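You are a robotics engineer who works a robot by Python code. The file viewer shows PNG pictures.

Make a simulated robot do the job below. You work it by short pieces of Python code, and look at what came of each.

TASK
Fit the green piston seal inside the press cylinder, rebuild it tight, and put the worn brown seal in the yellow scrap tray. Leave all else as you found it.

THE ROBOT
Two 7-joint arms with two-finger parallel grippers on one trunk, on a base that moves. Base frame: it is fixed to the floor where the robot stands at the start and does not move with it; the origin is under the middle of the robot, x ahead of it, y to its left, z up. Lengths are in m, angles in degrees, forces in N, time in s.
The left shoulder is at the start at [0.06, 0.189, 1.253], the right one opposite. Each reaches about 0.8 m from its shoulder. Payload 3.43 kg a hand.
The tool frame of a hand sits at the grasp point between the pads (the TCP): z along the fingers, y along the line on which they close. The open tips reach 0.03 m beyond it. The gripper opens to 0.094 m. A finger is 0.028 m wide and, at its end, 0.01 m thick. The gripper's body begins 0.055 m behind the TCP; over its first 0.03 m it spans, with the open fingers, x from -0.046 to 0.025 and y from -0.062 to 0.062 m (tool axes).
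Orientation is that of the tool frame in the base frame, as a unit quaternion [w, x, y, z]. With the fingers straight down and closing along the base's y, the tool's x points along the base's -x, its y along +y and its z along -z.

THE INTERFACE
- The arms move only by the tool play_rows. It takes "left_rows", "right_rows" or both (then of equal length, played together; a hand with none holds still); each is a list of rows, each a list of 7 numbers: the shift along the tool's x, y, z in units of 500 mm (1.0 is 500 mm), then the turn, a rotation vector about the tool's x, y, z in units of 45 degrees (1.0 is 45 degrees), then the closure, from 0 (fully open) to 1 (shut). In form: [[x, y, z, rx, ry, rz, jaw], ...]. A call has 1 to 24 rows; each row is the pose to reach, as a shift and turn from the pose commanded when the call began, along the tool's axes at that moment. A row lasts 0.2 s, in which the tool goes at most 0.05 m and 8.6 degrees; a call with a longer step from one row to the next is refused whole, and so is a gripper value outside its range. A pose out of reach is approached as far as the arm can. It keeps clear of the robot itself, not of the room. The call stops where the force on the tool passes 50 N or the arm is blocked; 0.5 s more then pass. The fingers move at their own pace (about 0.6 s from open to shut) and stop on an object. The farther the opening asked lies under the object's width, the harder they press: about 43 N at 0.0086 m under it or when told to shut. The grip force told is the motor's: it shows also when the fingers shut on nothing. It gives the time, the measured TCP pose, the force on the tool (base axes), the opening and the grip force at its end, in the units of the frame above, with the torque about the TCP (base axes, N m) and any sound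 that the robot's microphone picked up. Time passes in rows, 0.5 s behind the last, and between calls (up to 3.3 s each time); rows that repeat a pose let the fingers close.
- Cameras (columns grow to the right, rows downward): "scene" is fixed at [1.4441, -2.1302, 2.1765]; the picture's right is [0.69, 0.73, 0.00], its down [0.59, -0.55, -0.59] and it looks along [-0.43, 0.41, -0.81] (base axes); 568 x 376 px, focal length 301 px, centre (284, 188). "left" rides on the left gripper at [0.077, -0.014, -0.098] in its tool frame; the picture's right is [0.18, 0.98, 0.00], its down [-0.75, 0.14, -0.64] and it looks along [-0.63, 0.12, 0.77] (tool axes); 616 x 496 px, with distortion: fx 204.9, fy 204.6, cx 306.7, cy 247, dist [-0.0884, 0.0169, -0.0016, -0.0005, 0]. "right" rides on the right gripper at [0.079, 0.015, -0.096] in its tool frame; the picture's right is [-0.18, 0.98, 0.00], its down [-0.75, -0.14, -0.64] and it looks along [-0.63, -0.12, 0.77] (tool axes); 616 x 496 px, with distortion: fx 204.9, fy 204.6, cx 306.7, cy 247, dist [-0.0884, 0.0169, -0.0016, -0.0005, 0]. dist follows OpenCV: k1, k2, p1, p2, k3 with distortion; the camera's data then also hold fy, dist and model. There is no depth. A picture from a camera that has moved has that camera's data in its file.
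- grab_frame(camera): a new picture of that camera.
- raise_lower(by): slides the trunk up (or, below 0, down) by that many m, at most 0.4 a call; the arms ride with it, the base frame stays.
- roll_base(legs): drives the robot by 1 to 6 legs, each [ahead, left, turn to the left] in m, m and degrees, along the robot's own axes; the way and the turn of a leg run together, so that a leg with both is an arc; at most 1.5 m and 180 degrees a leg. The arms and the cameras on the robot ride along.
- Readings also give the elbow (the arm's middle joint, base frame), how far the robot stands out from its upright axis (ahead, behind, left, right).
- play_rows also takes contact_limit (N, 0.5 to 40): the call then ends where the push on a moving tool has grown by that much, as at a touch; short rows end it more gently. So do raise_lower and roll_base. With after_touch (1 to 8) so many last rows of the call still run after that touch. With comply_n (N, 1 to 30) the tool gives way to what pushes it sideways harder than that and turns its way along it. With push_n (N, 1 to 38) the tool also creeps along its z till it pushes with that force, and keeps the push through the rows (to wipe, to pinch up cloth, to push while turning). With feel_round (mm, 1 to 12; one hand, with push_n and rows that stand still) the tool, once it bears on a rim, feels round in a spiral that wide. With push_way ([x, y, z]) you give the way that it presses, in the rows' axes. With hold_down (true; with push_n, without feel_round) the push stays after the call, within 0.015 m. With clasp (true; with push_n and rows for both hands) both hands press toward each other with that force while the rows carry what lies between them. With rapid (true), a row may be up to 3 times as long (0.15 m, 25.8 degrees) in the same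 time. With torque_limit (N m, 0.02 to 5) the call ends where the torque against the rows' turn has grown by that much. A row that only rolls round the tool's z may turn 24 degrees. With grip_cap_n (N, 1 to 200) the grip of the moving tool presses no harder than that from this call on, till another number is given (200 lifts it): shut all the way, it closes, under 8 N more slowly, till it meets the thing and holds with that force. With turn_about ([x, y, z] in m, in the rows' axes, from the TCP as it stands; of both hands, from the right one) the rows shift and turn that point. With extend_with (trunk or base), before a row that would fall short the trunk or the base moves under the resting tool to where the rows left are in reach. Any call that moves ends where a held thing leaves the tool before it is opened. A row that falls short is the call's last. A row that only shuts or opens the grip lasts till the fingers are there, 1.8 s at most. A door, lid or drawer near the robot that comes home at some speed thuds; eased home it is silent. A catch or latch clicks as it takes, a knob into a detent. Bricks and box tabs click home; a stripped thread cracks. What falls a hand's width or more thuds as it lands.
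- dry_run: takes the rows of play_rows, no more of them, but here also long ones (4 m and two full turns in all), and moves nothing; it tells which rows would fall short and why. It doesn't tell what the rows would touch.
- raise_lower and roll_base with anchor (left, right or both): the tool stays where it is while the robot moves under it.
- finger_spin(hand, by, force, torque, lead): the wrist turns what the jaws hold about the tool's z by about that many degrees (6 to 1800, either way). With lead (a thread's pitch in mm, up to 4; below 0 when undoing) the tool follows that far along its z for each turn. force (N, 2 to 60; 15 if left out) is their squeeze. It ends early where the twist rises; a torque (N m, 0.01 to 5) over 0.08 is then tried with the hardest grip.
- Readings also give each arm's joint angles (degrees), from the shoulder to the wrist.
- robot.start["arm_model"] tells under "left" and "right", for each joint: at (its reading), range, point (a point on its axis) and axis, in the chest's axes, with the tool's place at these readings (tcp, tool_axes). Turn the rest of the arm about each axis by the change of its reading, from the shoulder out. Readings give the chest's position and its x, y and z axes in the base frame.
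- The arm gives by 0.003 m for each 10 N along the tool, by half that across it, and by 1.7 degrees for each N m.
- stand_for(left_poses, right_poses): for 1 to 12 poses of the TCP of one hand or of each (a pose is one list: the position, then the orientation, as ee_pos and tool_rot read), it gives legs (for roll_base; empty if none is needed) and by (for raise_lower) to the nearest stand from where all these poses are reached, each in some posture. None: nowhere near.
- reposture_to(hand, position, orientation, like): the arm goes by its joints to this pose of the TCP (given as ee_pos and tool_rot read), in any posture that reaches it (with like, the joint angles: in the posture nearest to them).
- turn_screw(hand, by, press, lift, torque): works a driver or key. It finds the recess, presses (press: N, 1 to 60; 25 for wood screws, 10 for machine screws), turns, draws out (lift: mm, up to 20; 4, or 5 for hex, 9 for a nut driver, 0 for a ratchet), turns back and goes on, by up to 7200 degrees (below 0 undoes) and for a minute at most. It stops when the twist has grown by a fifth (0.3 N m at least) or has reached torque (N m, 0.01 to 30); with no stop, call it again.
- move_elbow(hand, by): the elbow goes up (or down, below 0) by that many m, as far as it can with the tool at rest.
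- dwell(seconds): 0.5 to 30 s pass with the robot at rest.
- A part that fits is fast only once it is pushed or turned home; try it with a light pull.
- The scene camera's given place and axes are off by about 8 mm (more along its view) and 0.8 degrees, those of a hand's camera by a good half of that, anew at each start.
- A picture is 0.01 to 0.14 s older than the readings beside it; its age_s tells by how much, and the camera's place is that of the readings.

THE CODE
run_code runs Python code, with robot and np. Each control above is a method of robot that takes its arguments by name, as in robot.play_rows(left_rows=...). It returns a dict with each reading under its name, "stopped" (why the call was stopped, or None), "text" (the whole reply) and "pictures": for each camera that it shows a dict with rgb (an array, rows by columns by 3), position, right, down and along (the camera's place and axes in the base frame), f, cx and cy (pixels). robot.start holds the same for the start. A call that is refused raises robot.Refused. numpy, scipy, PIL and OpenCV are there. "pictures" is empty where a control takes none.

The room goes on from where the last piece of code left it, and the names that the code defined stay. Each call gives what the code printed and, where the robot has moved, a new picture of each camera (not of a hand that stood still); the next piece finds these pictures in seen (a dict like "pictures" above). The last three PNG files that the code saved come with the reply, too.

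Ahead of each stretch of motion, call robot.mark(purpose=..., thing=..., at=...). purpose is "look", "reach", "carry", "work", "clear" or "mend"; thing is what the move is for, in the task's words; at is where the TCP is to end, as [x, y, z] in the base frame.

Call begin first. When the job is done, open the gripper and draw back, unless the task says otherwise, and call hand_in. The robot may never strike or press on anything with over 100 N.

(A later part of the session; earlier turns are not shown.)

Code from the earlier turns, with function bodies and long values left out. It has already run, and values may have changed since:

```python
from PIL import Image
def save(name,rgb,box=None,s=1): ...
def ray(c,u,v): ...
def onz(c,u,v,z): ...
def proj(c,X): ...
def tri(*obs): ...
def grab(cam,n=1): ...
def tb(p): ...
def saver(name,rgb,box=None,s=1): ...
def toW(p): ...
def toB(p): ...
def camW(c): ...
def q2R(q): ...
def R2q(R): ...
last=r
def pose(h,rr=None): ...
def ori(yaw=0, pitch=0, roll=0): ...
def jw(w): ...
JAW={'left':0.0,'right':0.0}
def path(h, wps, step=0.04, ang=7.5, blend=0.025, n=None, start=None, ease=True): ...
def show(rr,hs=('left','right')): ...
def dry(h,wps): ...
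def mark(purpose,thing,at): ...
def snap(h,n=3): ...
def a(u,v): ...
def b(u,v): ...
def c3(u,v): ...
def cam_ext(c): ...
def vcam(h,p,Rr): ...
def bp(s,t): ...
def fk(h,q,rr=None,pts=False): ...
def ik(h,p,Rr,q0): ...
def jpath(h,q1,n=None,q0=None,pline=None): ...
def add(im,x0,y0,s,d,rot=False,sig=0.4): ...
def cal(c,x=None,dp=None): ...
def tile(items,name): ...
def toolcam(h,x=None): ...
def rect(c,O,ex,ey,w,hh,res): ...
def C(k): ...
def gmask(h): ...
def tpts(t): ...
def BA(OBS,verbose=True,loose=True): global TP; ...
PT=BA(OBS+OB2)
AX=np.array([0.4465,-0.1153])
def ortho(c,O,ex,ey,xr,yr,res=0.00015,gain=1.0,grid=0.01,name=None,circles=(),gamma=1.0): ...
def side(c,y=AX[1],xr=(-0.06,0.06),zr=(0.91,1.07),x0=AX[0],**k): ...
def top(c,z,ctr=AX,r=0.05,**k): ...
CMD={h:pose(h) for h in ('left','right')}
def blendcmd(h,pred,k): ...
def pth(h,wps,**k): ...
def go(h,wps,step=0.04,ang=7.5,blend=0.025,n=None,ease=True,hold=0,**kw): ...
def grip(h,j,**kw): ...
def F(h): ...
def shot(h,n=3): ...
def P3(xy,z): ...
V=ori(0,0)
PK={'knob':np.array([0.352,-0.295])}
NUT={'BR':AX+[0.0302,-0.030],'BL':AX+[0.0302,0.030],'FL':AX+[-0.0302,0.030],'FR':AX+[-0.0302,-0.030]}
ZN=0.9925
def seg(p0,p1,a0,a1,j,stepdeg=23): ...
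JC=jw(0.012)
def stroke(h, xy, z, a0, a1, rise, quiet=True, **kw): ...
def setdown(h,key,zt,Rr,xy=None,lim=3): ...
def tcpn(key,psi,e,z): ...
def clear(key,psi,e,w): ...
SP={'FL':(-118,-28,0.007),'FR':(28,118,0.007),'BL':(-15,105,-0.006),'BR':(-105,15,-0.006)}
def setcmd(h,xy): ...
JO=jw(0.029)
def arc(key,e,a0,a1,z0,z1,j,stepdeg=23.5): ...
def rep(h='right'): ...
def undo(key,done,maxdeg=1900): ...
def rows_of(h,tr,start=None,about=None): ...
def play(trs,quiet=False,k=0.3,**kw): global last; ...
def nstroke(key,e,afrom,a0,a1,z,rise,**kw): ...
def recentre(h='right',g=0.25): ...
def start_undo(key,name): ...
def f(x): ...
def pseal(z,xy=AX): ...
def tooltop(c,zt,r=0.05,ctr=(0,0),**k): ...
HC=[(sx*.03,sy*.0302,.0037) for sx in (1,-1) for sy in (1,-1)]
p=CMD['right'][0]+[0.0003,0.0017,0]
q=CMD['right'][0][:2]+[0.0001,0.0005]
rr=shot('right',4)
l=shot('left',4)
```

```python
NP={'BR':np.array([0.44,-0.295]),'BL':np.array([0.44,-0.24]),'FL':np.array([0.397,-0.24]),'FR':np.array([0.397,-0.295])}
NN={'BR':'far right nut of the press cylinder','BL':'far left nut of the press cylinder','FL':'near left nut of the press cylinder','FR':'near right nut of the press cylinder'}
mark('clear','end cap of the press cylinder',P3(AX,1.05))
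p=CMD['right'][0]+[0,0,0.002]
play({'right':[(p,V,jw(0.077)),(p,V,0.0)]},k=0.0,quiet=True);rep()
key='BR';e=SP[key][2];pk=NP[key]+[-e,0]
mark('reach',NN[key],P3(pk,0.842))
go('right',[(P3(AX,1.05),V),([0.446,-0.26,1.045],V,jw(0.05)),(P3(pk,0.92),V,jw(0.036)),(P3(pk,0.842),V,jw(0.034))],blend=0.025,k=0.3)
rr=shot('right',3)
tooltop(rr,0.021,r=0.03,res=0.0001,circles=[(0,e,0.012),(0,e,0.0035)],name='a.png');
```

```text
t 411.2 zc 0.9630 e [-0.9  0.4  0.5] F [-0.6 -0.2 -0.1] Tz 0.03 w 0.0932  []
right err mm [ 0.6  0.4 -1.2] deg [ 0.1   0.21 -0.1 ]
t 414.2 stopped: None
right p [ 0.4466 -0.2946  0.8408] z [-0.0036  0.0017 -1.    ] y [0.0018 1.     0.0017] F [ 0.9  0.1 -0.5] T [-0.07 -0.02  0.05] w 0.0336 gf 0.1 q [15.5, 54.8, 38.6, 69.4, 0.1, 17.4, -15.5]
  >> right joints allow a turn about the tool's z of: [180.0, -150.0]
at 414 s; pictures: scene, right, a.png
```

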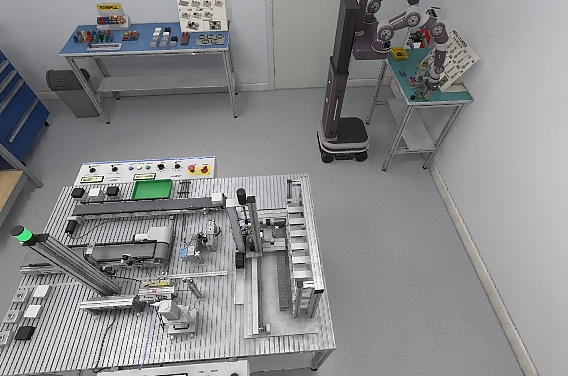

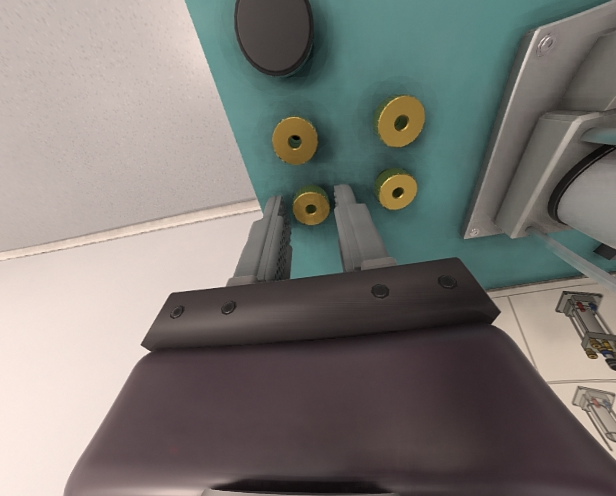

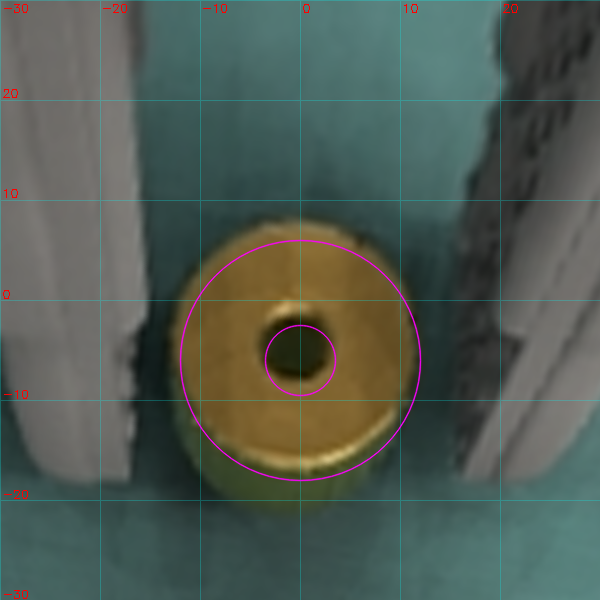

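```python
grip('right',JC,k=0.1,quiet=True);rep()
EH=-0.0055;a0,a1,_=SP[key]
mark('carry',NN[key],tcpn(key,a1,EH,0.996))
go('right',[(P3(pk,0.92),V),([0.47,-0.24,1.03],ori(8)),(tcpn(key,a1,EH,1.03),ori(a1)),(tcpn(key,a1,EH,1.016),ori(a1))],blend=0.025,k=0.3,step=0.035)
def nutlook(key):
    global rr,l
    rr=shot('right',4);l=shot('left',4)
    zt=pose('right')[0][2]-0.0195
    a_=top(rr,zt,ctr=NUT[key],r=0.025,res=0.0001,circles=[(0,0,0.012),(0,0,0.0035)],gain=1.2)
    b_=top(rr,0.9495,ctr=NUT[key],r=0.025,res=0.0001,circles=[(0,0,0.0037)],gain=1.2)
    c_=side(l,y=NUT[key][1],x0=NUT[key][0],xr=(-0.025,0.025),zr=(0.945,0.995),res=0.0001,gain=1.5)
    n=min(x.shape[0] for x in (a_,b_,c_))
    Image.fromarray(np.hstack([x[:n] for x in (a_,b_,c_)])).save('a.png')
nutlook(key)
top(rr,0.9495,name='b.png',res=0.00012,circles=HC);
```

```text
t 414.8 zc 0.8415 e [-1.7  1.4 -1. ] F [-0.1  0.6  0. ] Tz -0.01 w 0.0225  []
right err mm [ 0.3 -2.2 -1.1] deg [ 0.11 -0.03 -0.06]
t 417.3 stopped: None
right p [ 0.4823 -0.1461  1.0149] z [ 0.0006  0.0019 -1.    ] y [-0.2578  0.9662  0.0017] F [-0.2  0.7 -1.1] T [ 0.01 -0.02  0.  ] w 0.0225 gf 43.2 q [-5.8, 30.8, 32.5, 81.8, 0.2, 34.6, -9.2]
  >> right joints allow a turn about the tool's z of: [180.0, -160.0]
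at 417 s; pictures: scene, right, a.png, b.png
```

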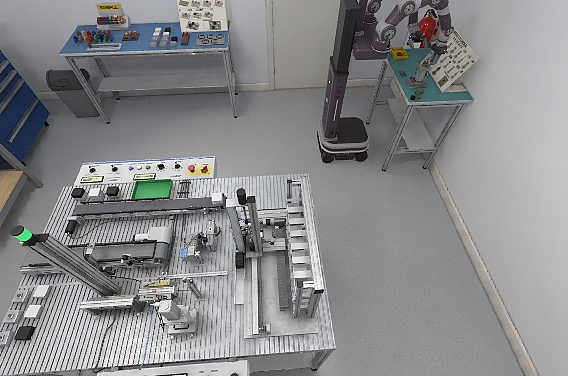

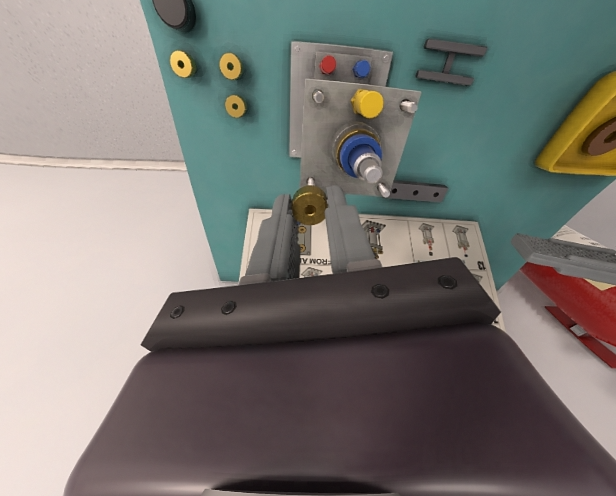

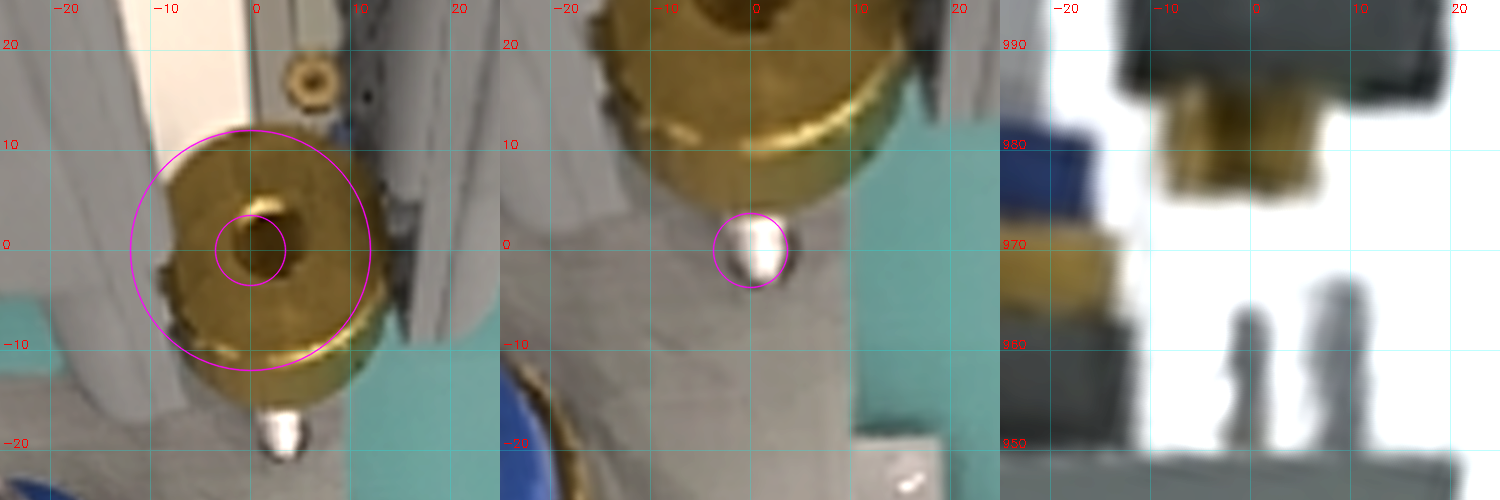

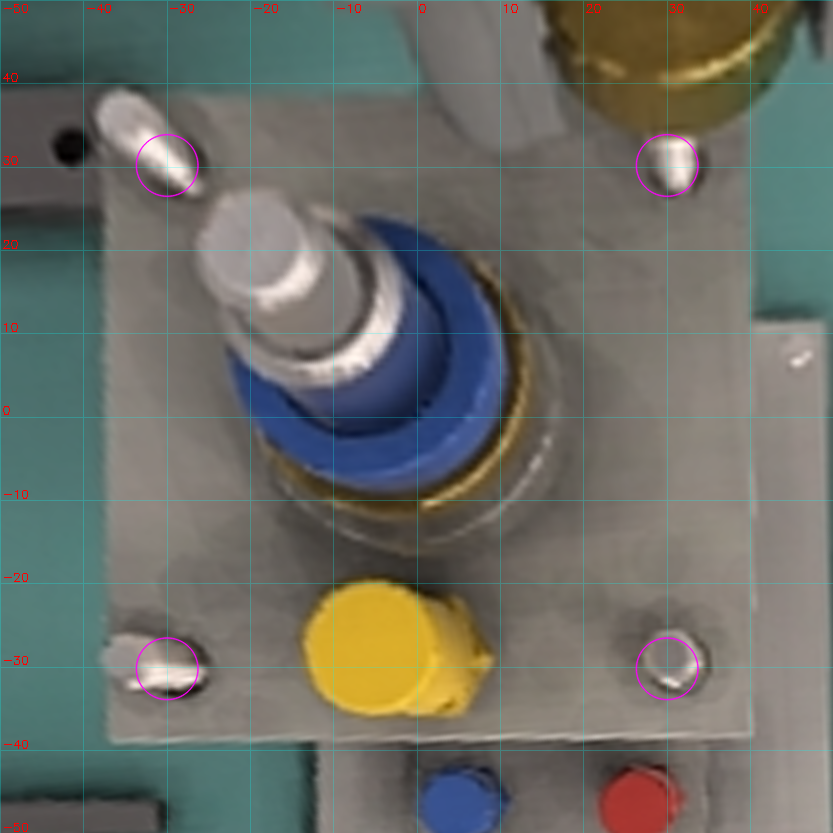

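```python
def nudge(key,e,psi,d,h='right'):
    # the hand truly stands at nominal - d : tell the path planner so
    n=tcpn(key,psi,e,0);CMD[h]=(P3(n[:2]-np.array(d),CMD[h][0][2]),CMD[h][1])
def slide(key,e,psi):
    z=CMD['right'][0][2]
    go('right',[(tcpn(key,psi,e,z-0.004),ori(psi)),(tcpn(key,psi,e,0.990),ori(psi))],step=0.0025,blend=0,ease=False,k=0.0,contact_limit=4,quiet=True);rep();print(pose('right')[0])
nudge(key,EH,a1,[0.0007,0.0011]);slide(key,EH,a1)
nutlook(key)
```

```text
t 420.0 zc 0.9944 e [0. 0. 0.] F [-0.4 -0.9  0.1] Tz 0.03 w 0.0225 stopped in row 11 (right hand): the force on the tool changed by as much as was asked; the []
[ 0.4829 -0.1427  0.9944]
at 420 s; pictures: scene, right, a.png
```

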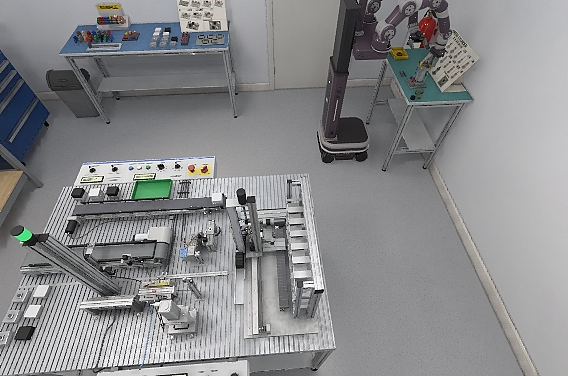

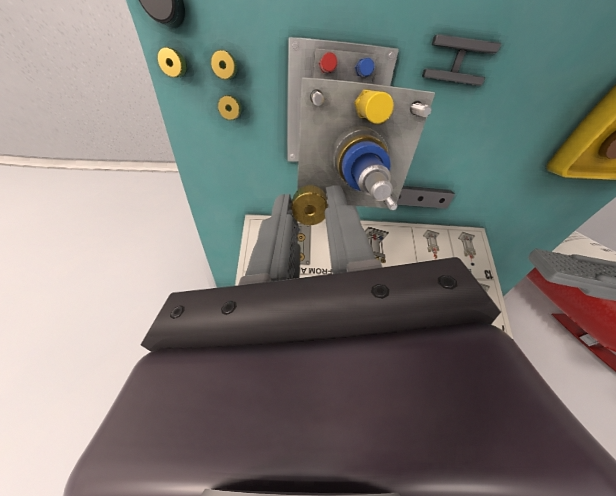

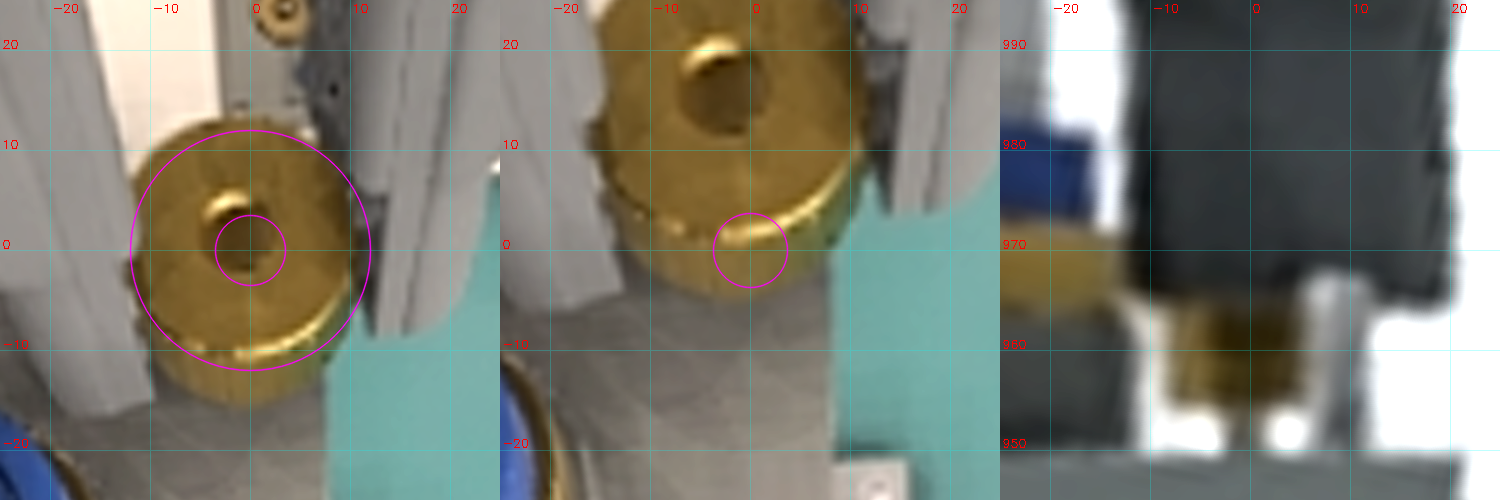

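```python
def fixcmd(key,e,psi): CMD['right']=(tcpn(key,psi,e,CMD['right'][0][2]),ori(psi))
def first_on(key,e):
    a0,a1,_=SP[key];fixcmd(key,e,a1);z=CMD['right'][0][2]
    mark('work',NN[key],tcpn(key,a0,e,ZN))
    play({'right':[(tcpn(key,a1,e,z-0.0013),ori(a1),JC)]+arc(key,e,a1,a0,z-0.0013,z-0.0017,JC,11.3)},quiet=True,k=0.0,torque_limit=0.3);rep()
def on_stroke(key,done,extra):
    a0,a1,e=SP[key];recentre()
    z=ZN+0.004-done/360*0.001
    nstroke(key,e,a0,a1,a0,z,-(a1-a0)/360*0.001+extra)
    return done+a1-a0
MODES=[(18.1,False),(15.1,False)]
first_on(key,EH);done=120
if not last['stopped']:
    done=on_stroke(key,done,-0.0007)
    done=on_stroke(key,done,+0.0015)
nutlook(key)
```

```text
t 422.7 zc 0.9927 e [1.5 0.4 1.2] F [2.1 0.5 2.4] Tz -0.02 w 0.0225  []
t 427.3 zc 0.9951 e [0.6 0.2 1.2] F [ 0.6 -3.2  2.7] Tz 0.06 w 0.0225  []
t 432.2 zc 0.9970 e [ 0.5  0.1 -2.9] F [ 2.5 -2.3 -0.3] Tz 0.04 w 0.0224  []
at 432 s; pictures: scene, right, a.png
```

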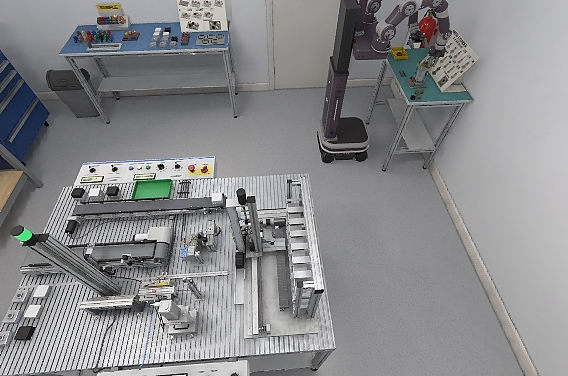

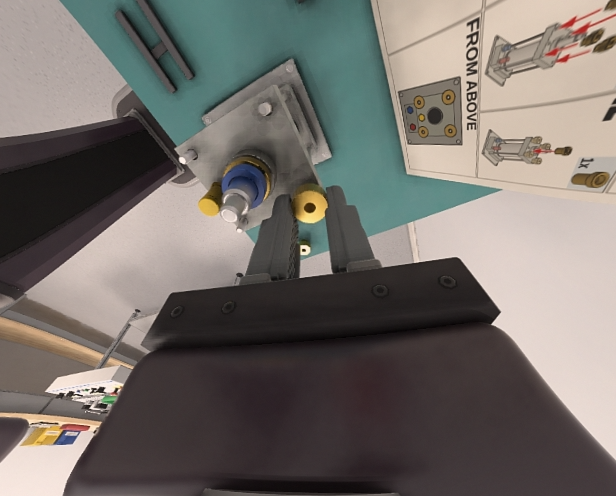

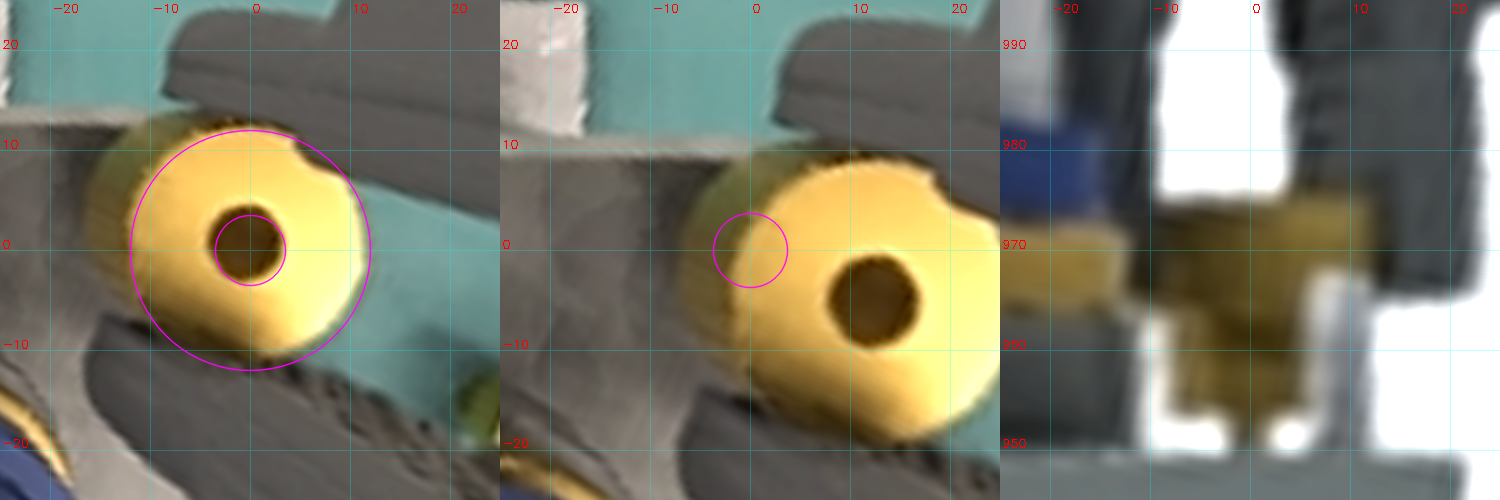

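```python
def windback(key,z):
    a0,a1,e=SP[key];h='right';Rr=CMD[h][1]
    y=Rr.apply([0,1,0]);af=np.degrees(np.arctan2(-y[0],y[1]))
    p=tcpn(key,af,e,CMD[h][0][2])
    t=[(p,ori(af),JO)]+(arc(key,e,af,a1,p[2],z,JO,MODES[0][0]) if abs(af-a1)>1 else [])+[(tcpn(key,a1,e,z),ori(a1),JO),(tcpn(key,a1,e,z),ori(a1),JC)]
    play({h:t},quiet=True,k=0.0)
def psi_now(h='right'):
    y=pose(h)[1].apply([0,1,0]);return np.degrees(np.arctan2(-y[0],y[1]))
def seat(key,done,lim=0.2,maxdeg=2000):
    a0,a1,e=SP[key]
    while done<maxdeg:
        recentre();z=max(ZN+0.004-done/360*0.001,ZN+0.0003)
        windback(key,z)
        play({'right':arc(key,e,a1,a0,z,z-0.0003,JC,11.3)},quiet=True,k=0.0,torque_limit=lim);rep()
        if last['stopped']:
            print('psi',psi_now(),'total',done+a1-psi_now());return done+a1-psi_now()
        done+=a1-a0
    return done
while done<1190 and not last['stopped']: done=on_stroke(key,done,-0.0002)
done=seat(key,done);print(done,last['stopped'])
nutlook(key)
```

```text
t 436.7 zc 0.9950 e [ 0.5 -0.2 -1.2] F [ 0.1 -4.  -0.3] Tz 0.04 w 0.0224  []
t 441.4 zc 0.9946 e [ 0.6 -0.3 -1. ] F [-0.4 -3.4 -0.2] Tz 0.02 w 0.0226  []
t 445.7 zc 0.9943 e [0.6 1.1 0.6] F [-1.3 -2.2  2.7] Tz -0.03 w 0.0226  []
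t 450.2 zc 0.9940 e [ 0.7 -0.1 -0.6] F [ 0.7 -2.9  0.2] Tz 0.02 w 0.0225  []
t 454.7 zc 0.9936 e [0.4 0.9 0.2] F [-1.2 -1.   2.1] Tz 0.02 w 0.0225  []
t 459.3 zc 0.9933 e [ 0.3  0.  -0.2] F [ 1.7 -2.8  0.2] Tz -0.01 w 0.0225  []
t 463.8 zc 0.9930 e [ 1.1 -0.2 -1.1] F [-0.8 -4.   0.3] Tz 0.04 w 0.0225  []
t 469.2 zc 0.9929 e [0.6 0.4 0.8] F [ 0.3 -0.1 -0.4] Tz 0.03 w 0.0225  []
t 474.8 zc 0.9925 e [ 1.4  1.6 -0.2] F [-0.3  2.1  0.4] Tz 0.05 w 0.0225  []
t 480.2 zc 0.9925 e [ 0.3 -0.5 -0.5] F [ 0.9 -3.6  2.9] Tz 0.04 w 0.0225  []
t 484.4 zc 0.9936 e [0. 0. 0.] F [ 0.1  0.8 -0.6] Tz -0.14 w 0.0224 stopped in row 5 (right hand): the torque grew by the amount asked; the commanded pose is  []
psi -22.605625118048945 total 1597.605625118049
1597.605625118049 stopped in row 5 (right hand): the torque grew by the amount asked; the commanded pose is now the measured one
at 484 s; pictures: scene, right, a.png
```

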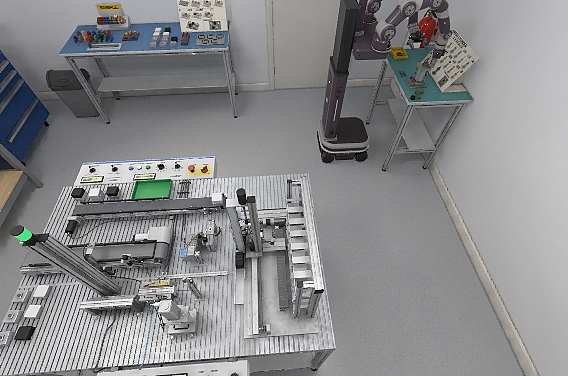

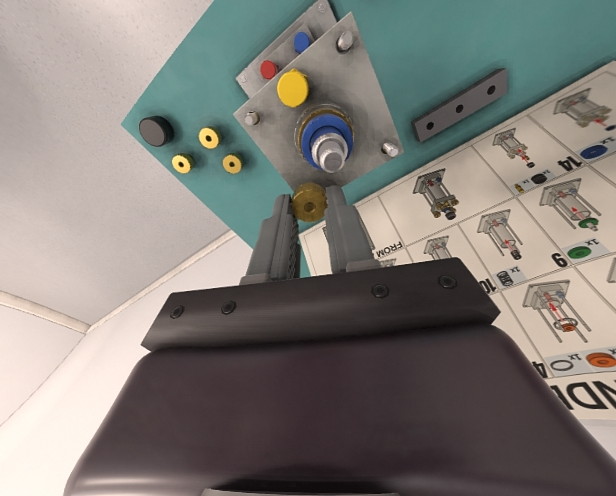

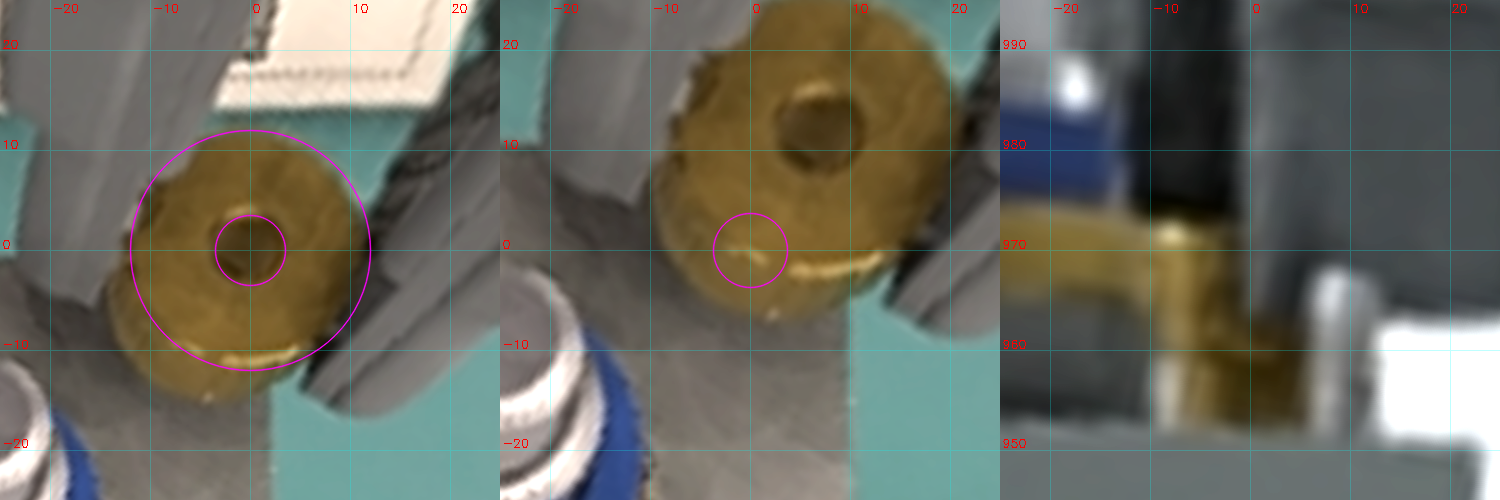

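```python
l=shot('left',6)
a_=side(l,y=-0.0763,xr=(-0.05,0.05),zr=(0.91,0.99),res=0.00012,gain=1.6,grid=0.005)
b_=side(C('L4'),y=-0.0763,xr=(-0.05,0.05),zr=(0.91,0.99),res=0.00012,gain=1.6,grid=0.005)
Image.fromarray(np.hstack([a_,b_])).save('a.png')
```

```text
at 484 s; pictures: a.png
```

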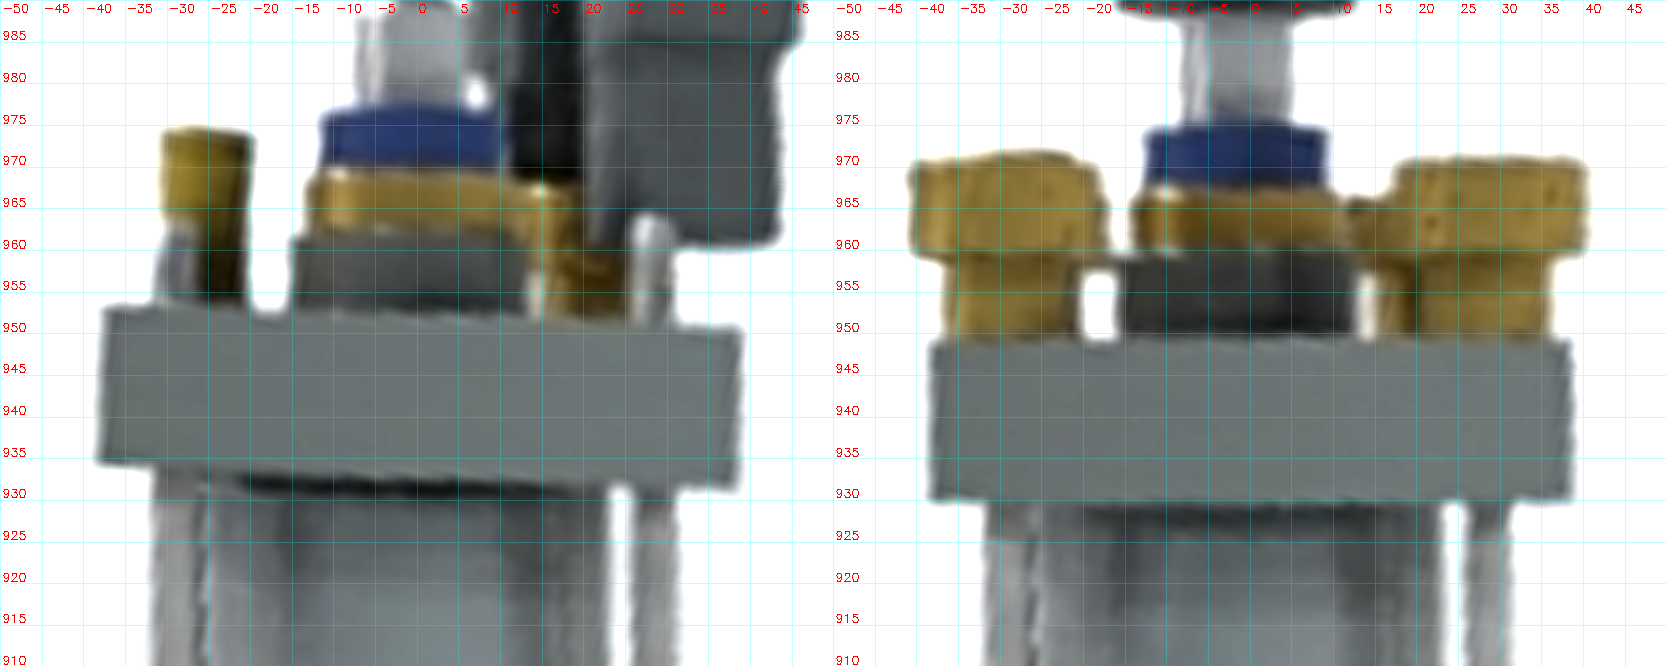

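```python
mark('mend',NN[key],tcpn(key,15,SP[key][2],ZN))
a0,a1,e=SP[key];ps=psi_now();z=ZN+0.0005
CMD['right']=(tcpn(key,ps,e,CMD['right'][0][2]),ori(ps));z=CMD['right'][0][2]
play({'right':arc(key,e,ps,a1,z,z,JC,11.3)},quiet=True,k=0.0);rep()
nstroke(key,e,a1,a0,a1,ZN+0.0005,0.0003)
def capedge(n=5):
    # height of the cap's lower near edge at both ends, against the tube top as seen by the left camera
    global l
    l=shot('left',n)
    return side(l,y=-0.0763,xr=(-0.05,0.05),zr=(0.91,0.99),res=0.00012,gain=1.6,grid=0.005)
Image.fromarray(np.hstack([capedge(),b_])).save('a.png')
```

```text
t 485.7 zc 0.9936 e [ 1.2  1.4 -2. ] F [-2.7  1.3  0.3] Tz -0.05 w 0.0224  []
t 490.2 zc 0.9933 e [ 1.8  0.2 -2.3] F [3.5 0.7 0. ] Tz 0.0 w 0.0224  []
at 490 s; pictures: scene, right, a.png
```

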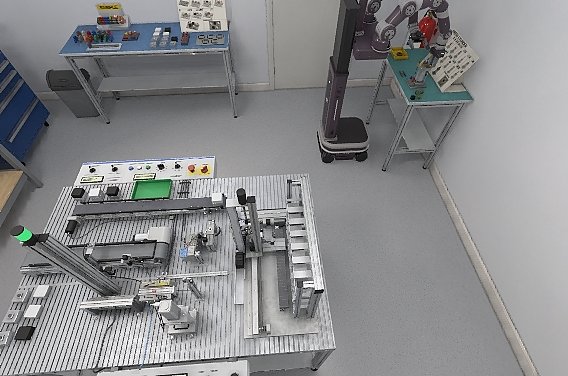

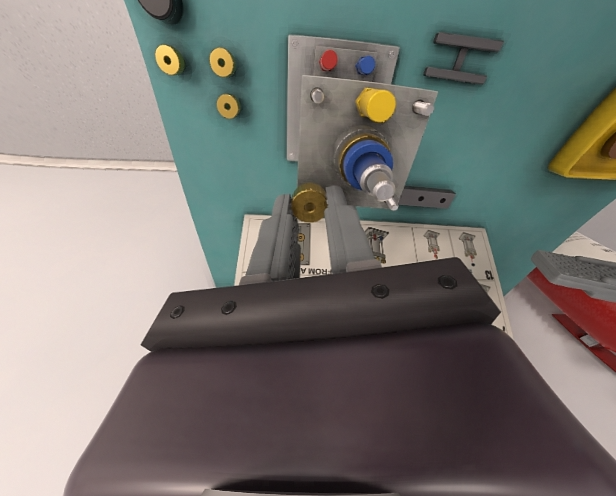

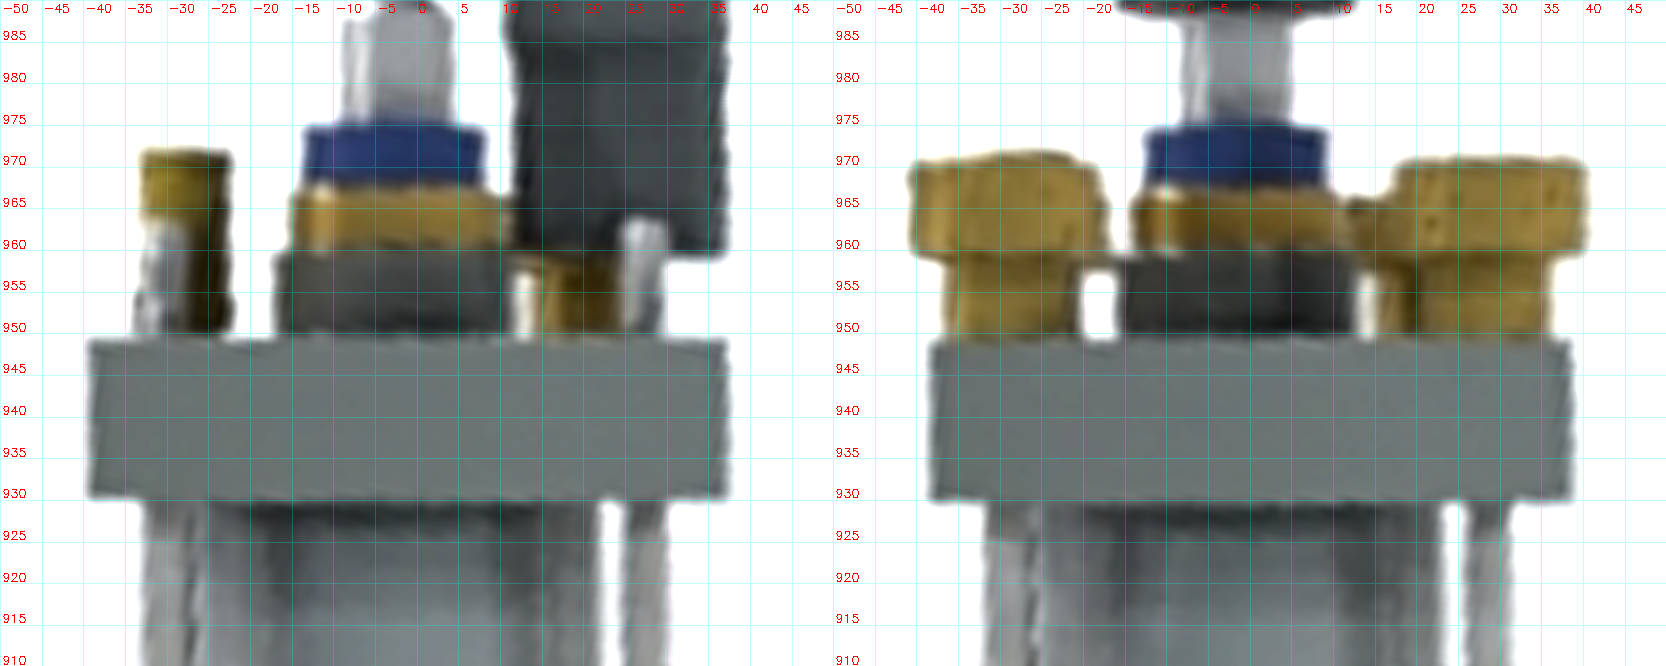

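```python
def fetch(key,via):
    global rr,EH
    a0,a1,e=SP[key];pk=NP[key]+[-e,0]
    mark('reach',NN[key],P3(pk,0.8425))
    p,Rr=CMD['right']
    play({'right':[(p,Rr,JO)]+pth('right',[(P3(p,via[0][0][2]),Rr,JO)]+via+[(P3(pk,0.91),V,jw(0.034)),(P3(pk,0.8425),V,jw(0.034))],blend=0.015,ang=8)[0:]},k=0.3)
    rr=shot('right',3)
    tooltop(rr,0.0205,r=0.03,res=0.0001,circles=[(0,e,0.012),(0,e,0.0035)],name='b.png')
JAW['right']=JO
mark('clear',NN['BR'],P3(NUT['BR'],1.02))
key='FL';fetch(key,[([0.44,-0.24,1.02],V)])
```

```text
right err mm [ 1.7 -1.9 -0.1] deg [-0.06  0.15  0.15]
t 493.3 stopped: None
right p [ 0.3917 -0.2419  0.8424] z [-0.0027 -0.001  -1.    ] y [-0.0027  1.     -0.001 ] F [ 0.7 -0.3  0.2] T [-0.01 -0.01  0.02] w 0.0342 gf 0.0 q [9.0, 47.0, 45.5, 81.7, 0.1, 5.7, -9.3]
  >> right joints allow a turn about the tool's z of: [180.0, -320.0]
at 493 s; pictures: scene, right, b.png
```

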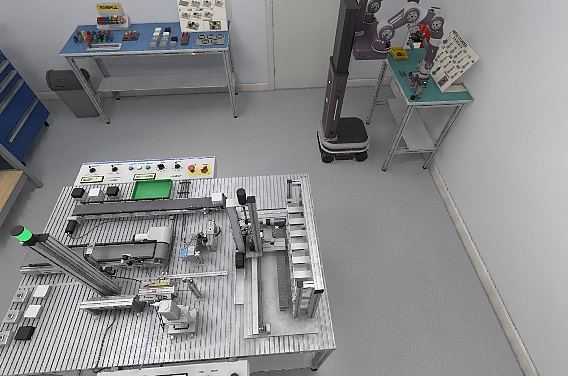

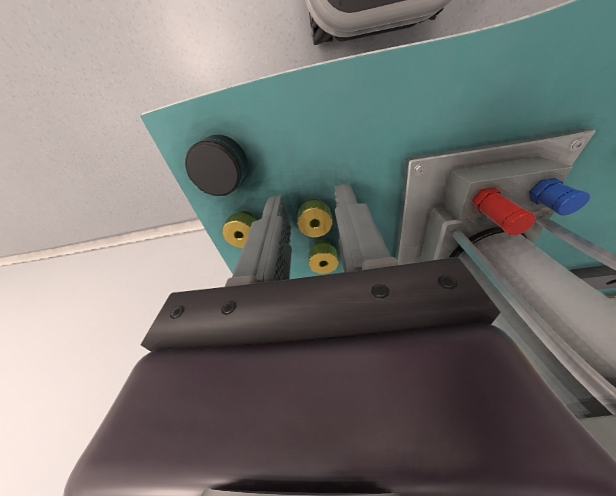

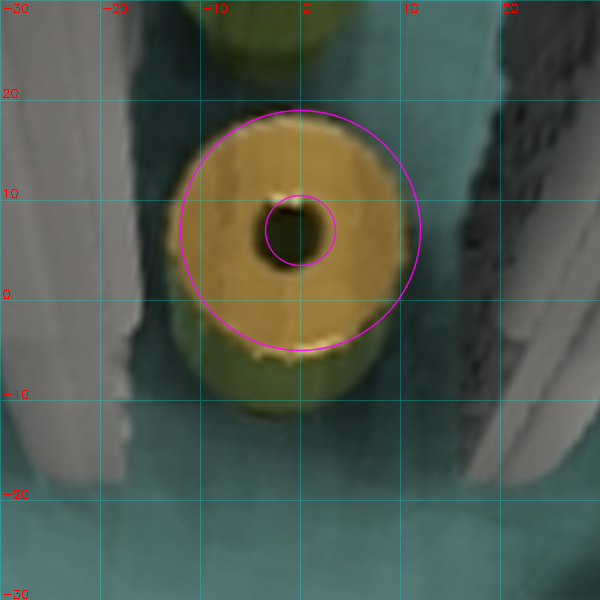

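```python
def closeon(d):
    p=CMD['right'][0]+np.array([d[0],d[1],0])
    play({'right':[(p,V,JAW['right']),(p,V,JC)]},k=0.0,quiet=True);rep()
closeon([0,0.0012]);EH=0.0065;a0,a1,_=SP[key]
mark('carry',NN[key],tcpn(key,a1,EH,0.996))
p=CMD['right'][0]
go('right',[(P3(p,1.03),V),([0.395,-0.13,1.036],ori(-18)),(tcpn(key,a1,EH,1.034),ori(a1)),(tcpn(key,a1,EH,1.019),ori(a1))],blend=0.03,k=0.3,step=0.035)
nutlook(key);top(rr,0.9495,name='b.png',res=0.00012,circles=HC);
```

```text
t 494.0 zc 0.8425 e [ 2.6 -1.3 -0.7] F [-0.4 -0.8 -0.3] Tz -0.03 w 0.0221  []
right err mm [ 0.5  0.  -1.3] deg [-0.22 -0.27  0.25]
t 496.9 stopped: None
right p [ 0.4111 -0.0822  1.0177] z [ 0.0047 -0.0038 -1.    ] y [ 0.4657  0.885  -0.0012] F [-0.  -0.1  0. ] T [-0.   -0.03  0.  ] w 0.0221 gf 43.1 q [-17.2, 21.8, 36.1, 95.4, -0.6, 26.4, 45.4]
  >> right joints allow a turn about the tool's z of: [120.0, -210.0]
at 497 s; pictures: scene, right, a.png, b.png
```

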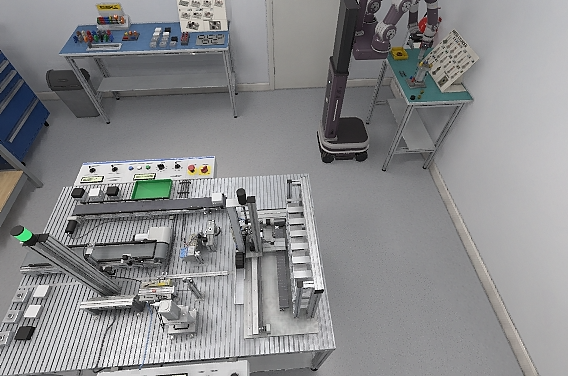

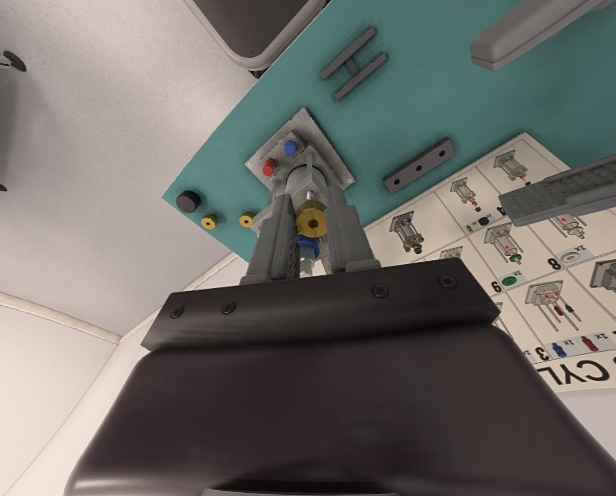

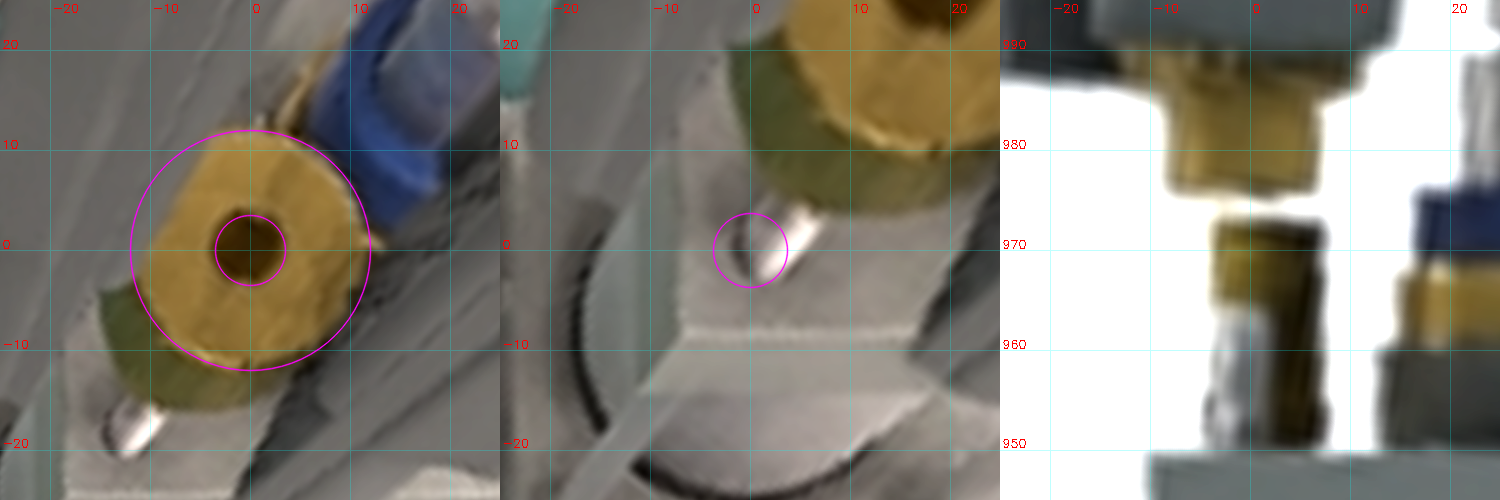

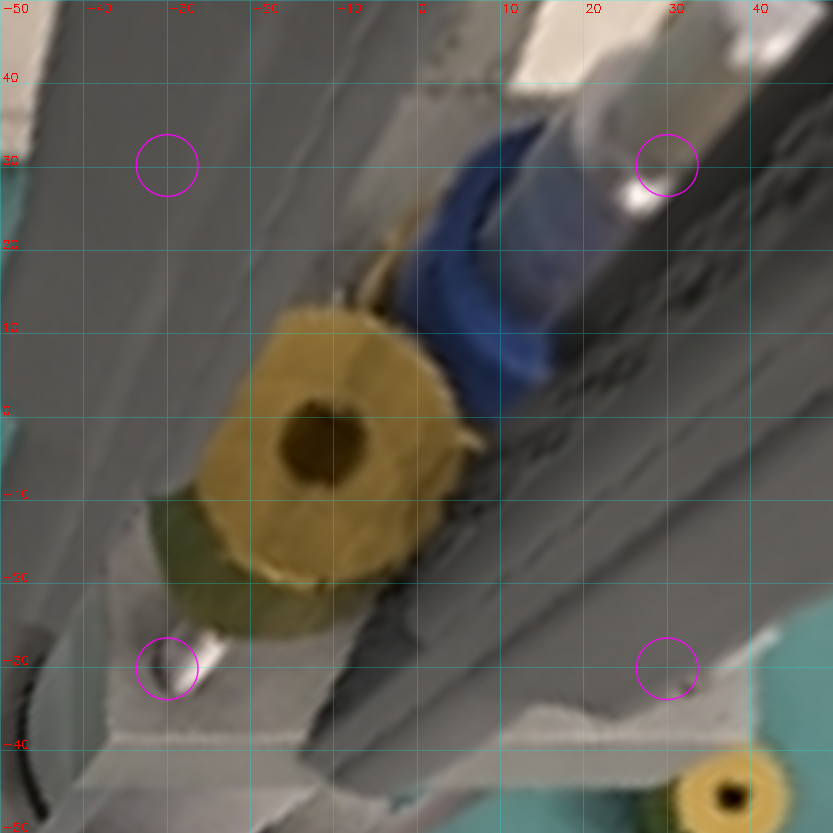

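```python
nudge(key,EH,a1,[-0.0001,-0.0012]);slide(key,EH,a1)
if pose('right')[0][2]<0.999:
    MODES=[(15.1,False)]
    first_on(key,EH);done=90
    while done<360 and not last['stopped']: done=on_stroke(key,done,-0.0007)
nutlook(key)
```

```text
t 499.5 zc 0.9968 e [0. 0. 0.] F [ 0.6  0.9 -0.6] Tz -0.04 w 0.0221 stopped in row 11 (right hand): the force on the tool changed by as much as was asked; the []
[ 0.4105 -0.0824  0.9968]
t 501.7 zc 0.9951 e [-0.2  0.6  1. ] F [1.5 2.2 2.7] Tz 0.06 w 0.0221  []
t 505.8 zc 0.9953 e [-0.3  0.5  0.5] F [ 1.8 -1.   2.5] Tz 0.03 w 0.0221  []
t 509.8 zc 0.9951 e [-0.3  0.4  0.8] F [2.6 0.5 2.3] Tz -0.04 w 0.0222  []
t 514.0 zc 0.9948 e [1.3 1.1 1.3] F [2.9 1.  1.8] Tz 0.05 w 0.0222  []
at 514 s; pictures: scene, right, a.png
```

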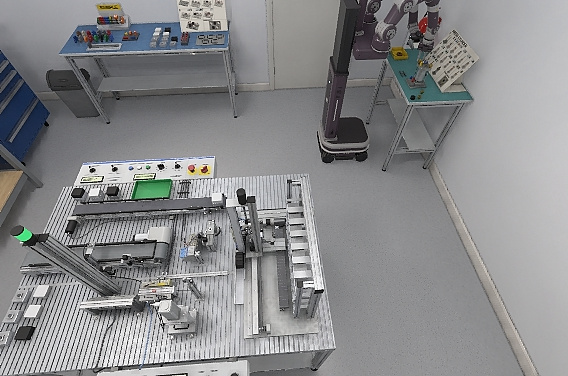

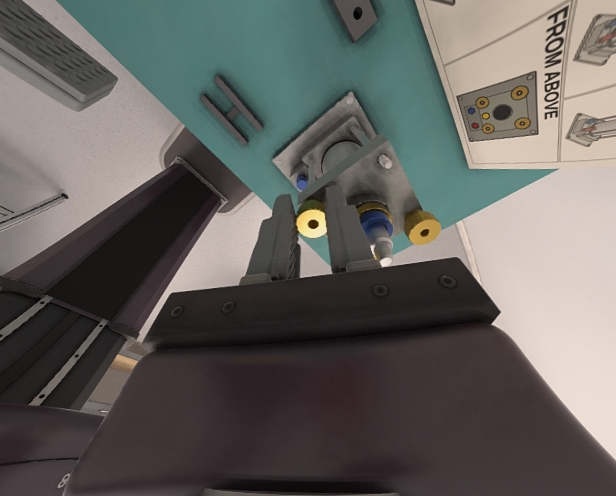

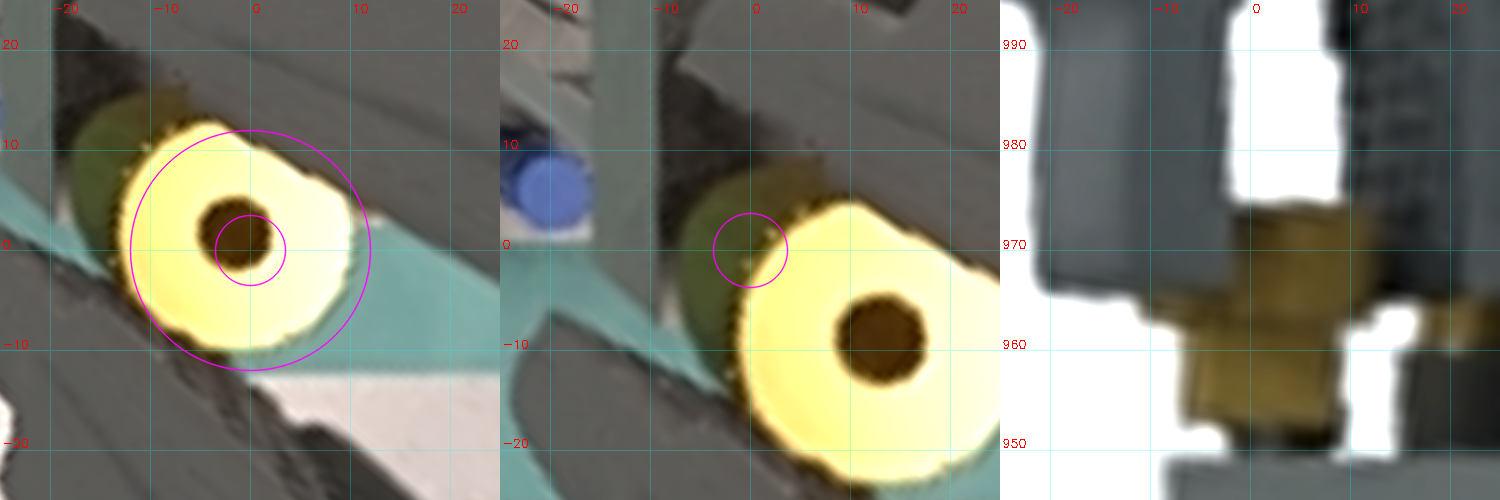

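```python
while done<1340 and not last['stopped']: done=on_stroke(key,done,-0.0002)
done=seat(key,done,lim=0.15,maxdeg=1620);print(done)
Image.fromarray(np.hstack([capedge(),b_])).save('a.png')
```

```text
t 518.5 zc 0.9951 e [ 0.4 -1.   0. ] F [ 2.4  5.1 -0.7] Tz -0.01 w 0.0222  []
t 523.6 zc 0.9948 e [ 0.4 -1.   0.8] F [ 2.   0.8 -0.4] Tz 0.03 w 0.0222  []
t 527.8 zc 0.9946 e [ 0.6 -0.7  1. ] F [0.4 1.6 3.6] Tz 0.02 w 0.0222  []
t 532.3 zc 0.9943 e [ 0.3 -1.4  0.5] F [0.3 0.3 2.6] Tz 0.02 w 0.0222  []
t 536.4 zc 0.9941 e [ 0.4 -1.1  1.1] F [1.7 2.3 1.9] Tz 0.01 w 0.0227  []
t 540.5 zc 0.9938 e [ 0.2 -0.9 -0.2] F [0.3 0.3 2.8] Tz 0.0 w 0.0223  []
t 544.7 zc 0.9936 e [ 0.4 -0.6  0.3] F [1.3 0.3 2.2] Tz -0.01 w 0.0228  []
t 549.1 zc 0.9933 e [ 0.2 -0.7  0.5] F [0.8 1.1 3.3] Tz 0.02 w 0.0228  []
t 553.2 zc 0.9931 e [ 0.3 -0.8  0.4] F [1.  0.7 3.3] Tz 0.07 w 0.0229  []
t 557.3 zc 0.9928 e [ 0.6 -0.7 -0.1] F [4.6 3.6 0. ] Tz 0.03 w 0.0229  []
t 562.4 zc 0.9926 e [-0.4 -1.1  0.6] F [-0.3  1.2  2.1] Tz 0.03 w 0.0228  []
t 567.8 zc 0.9925 e [0. 0. 0.] F [0.2 2.1 0.2] Tz -0.15 w 0.0228 stopped in row 8 (right hand): the torque grew by the amount asked; the commanded pose is  []
psi -116.64419414944098 total 1438.6441941494409
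1438.6441941494409
at 568 s; pictures: scene, a.png
```

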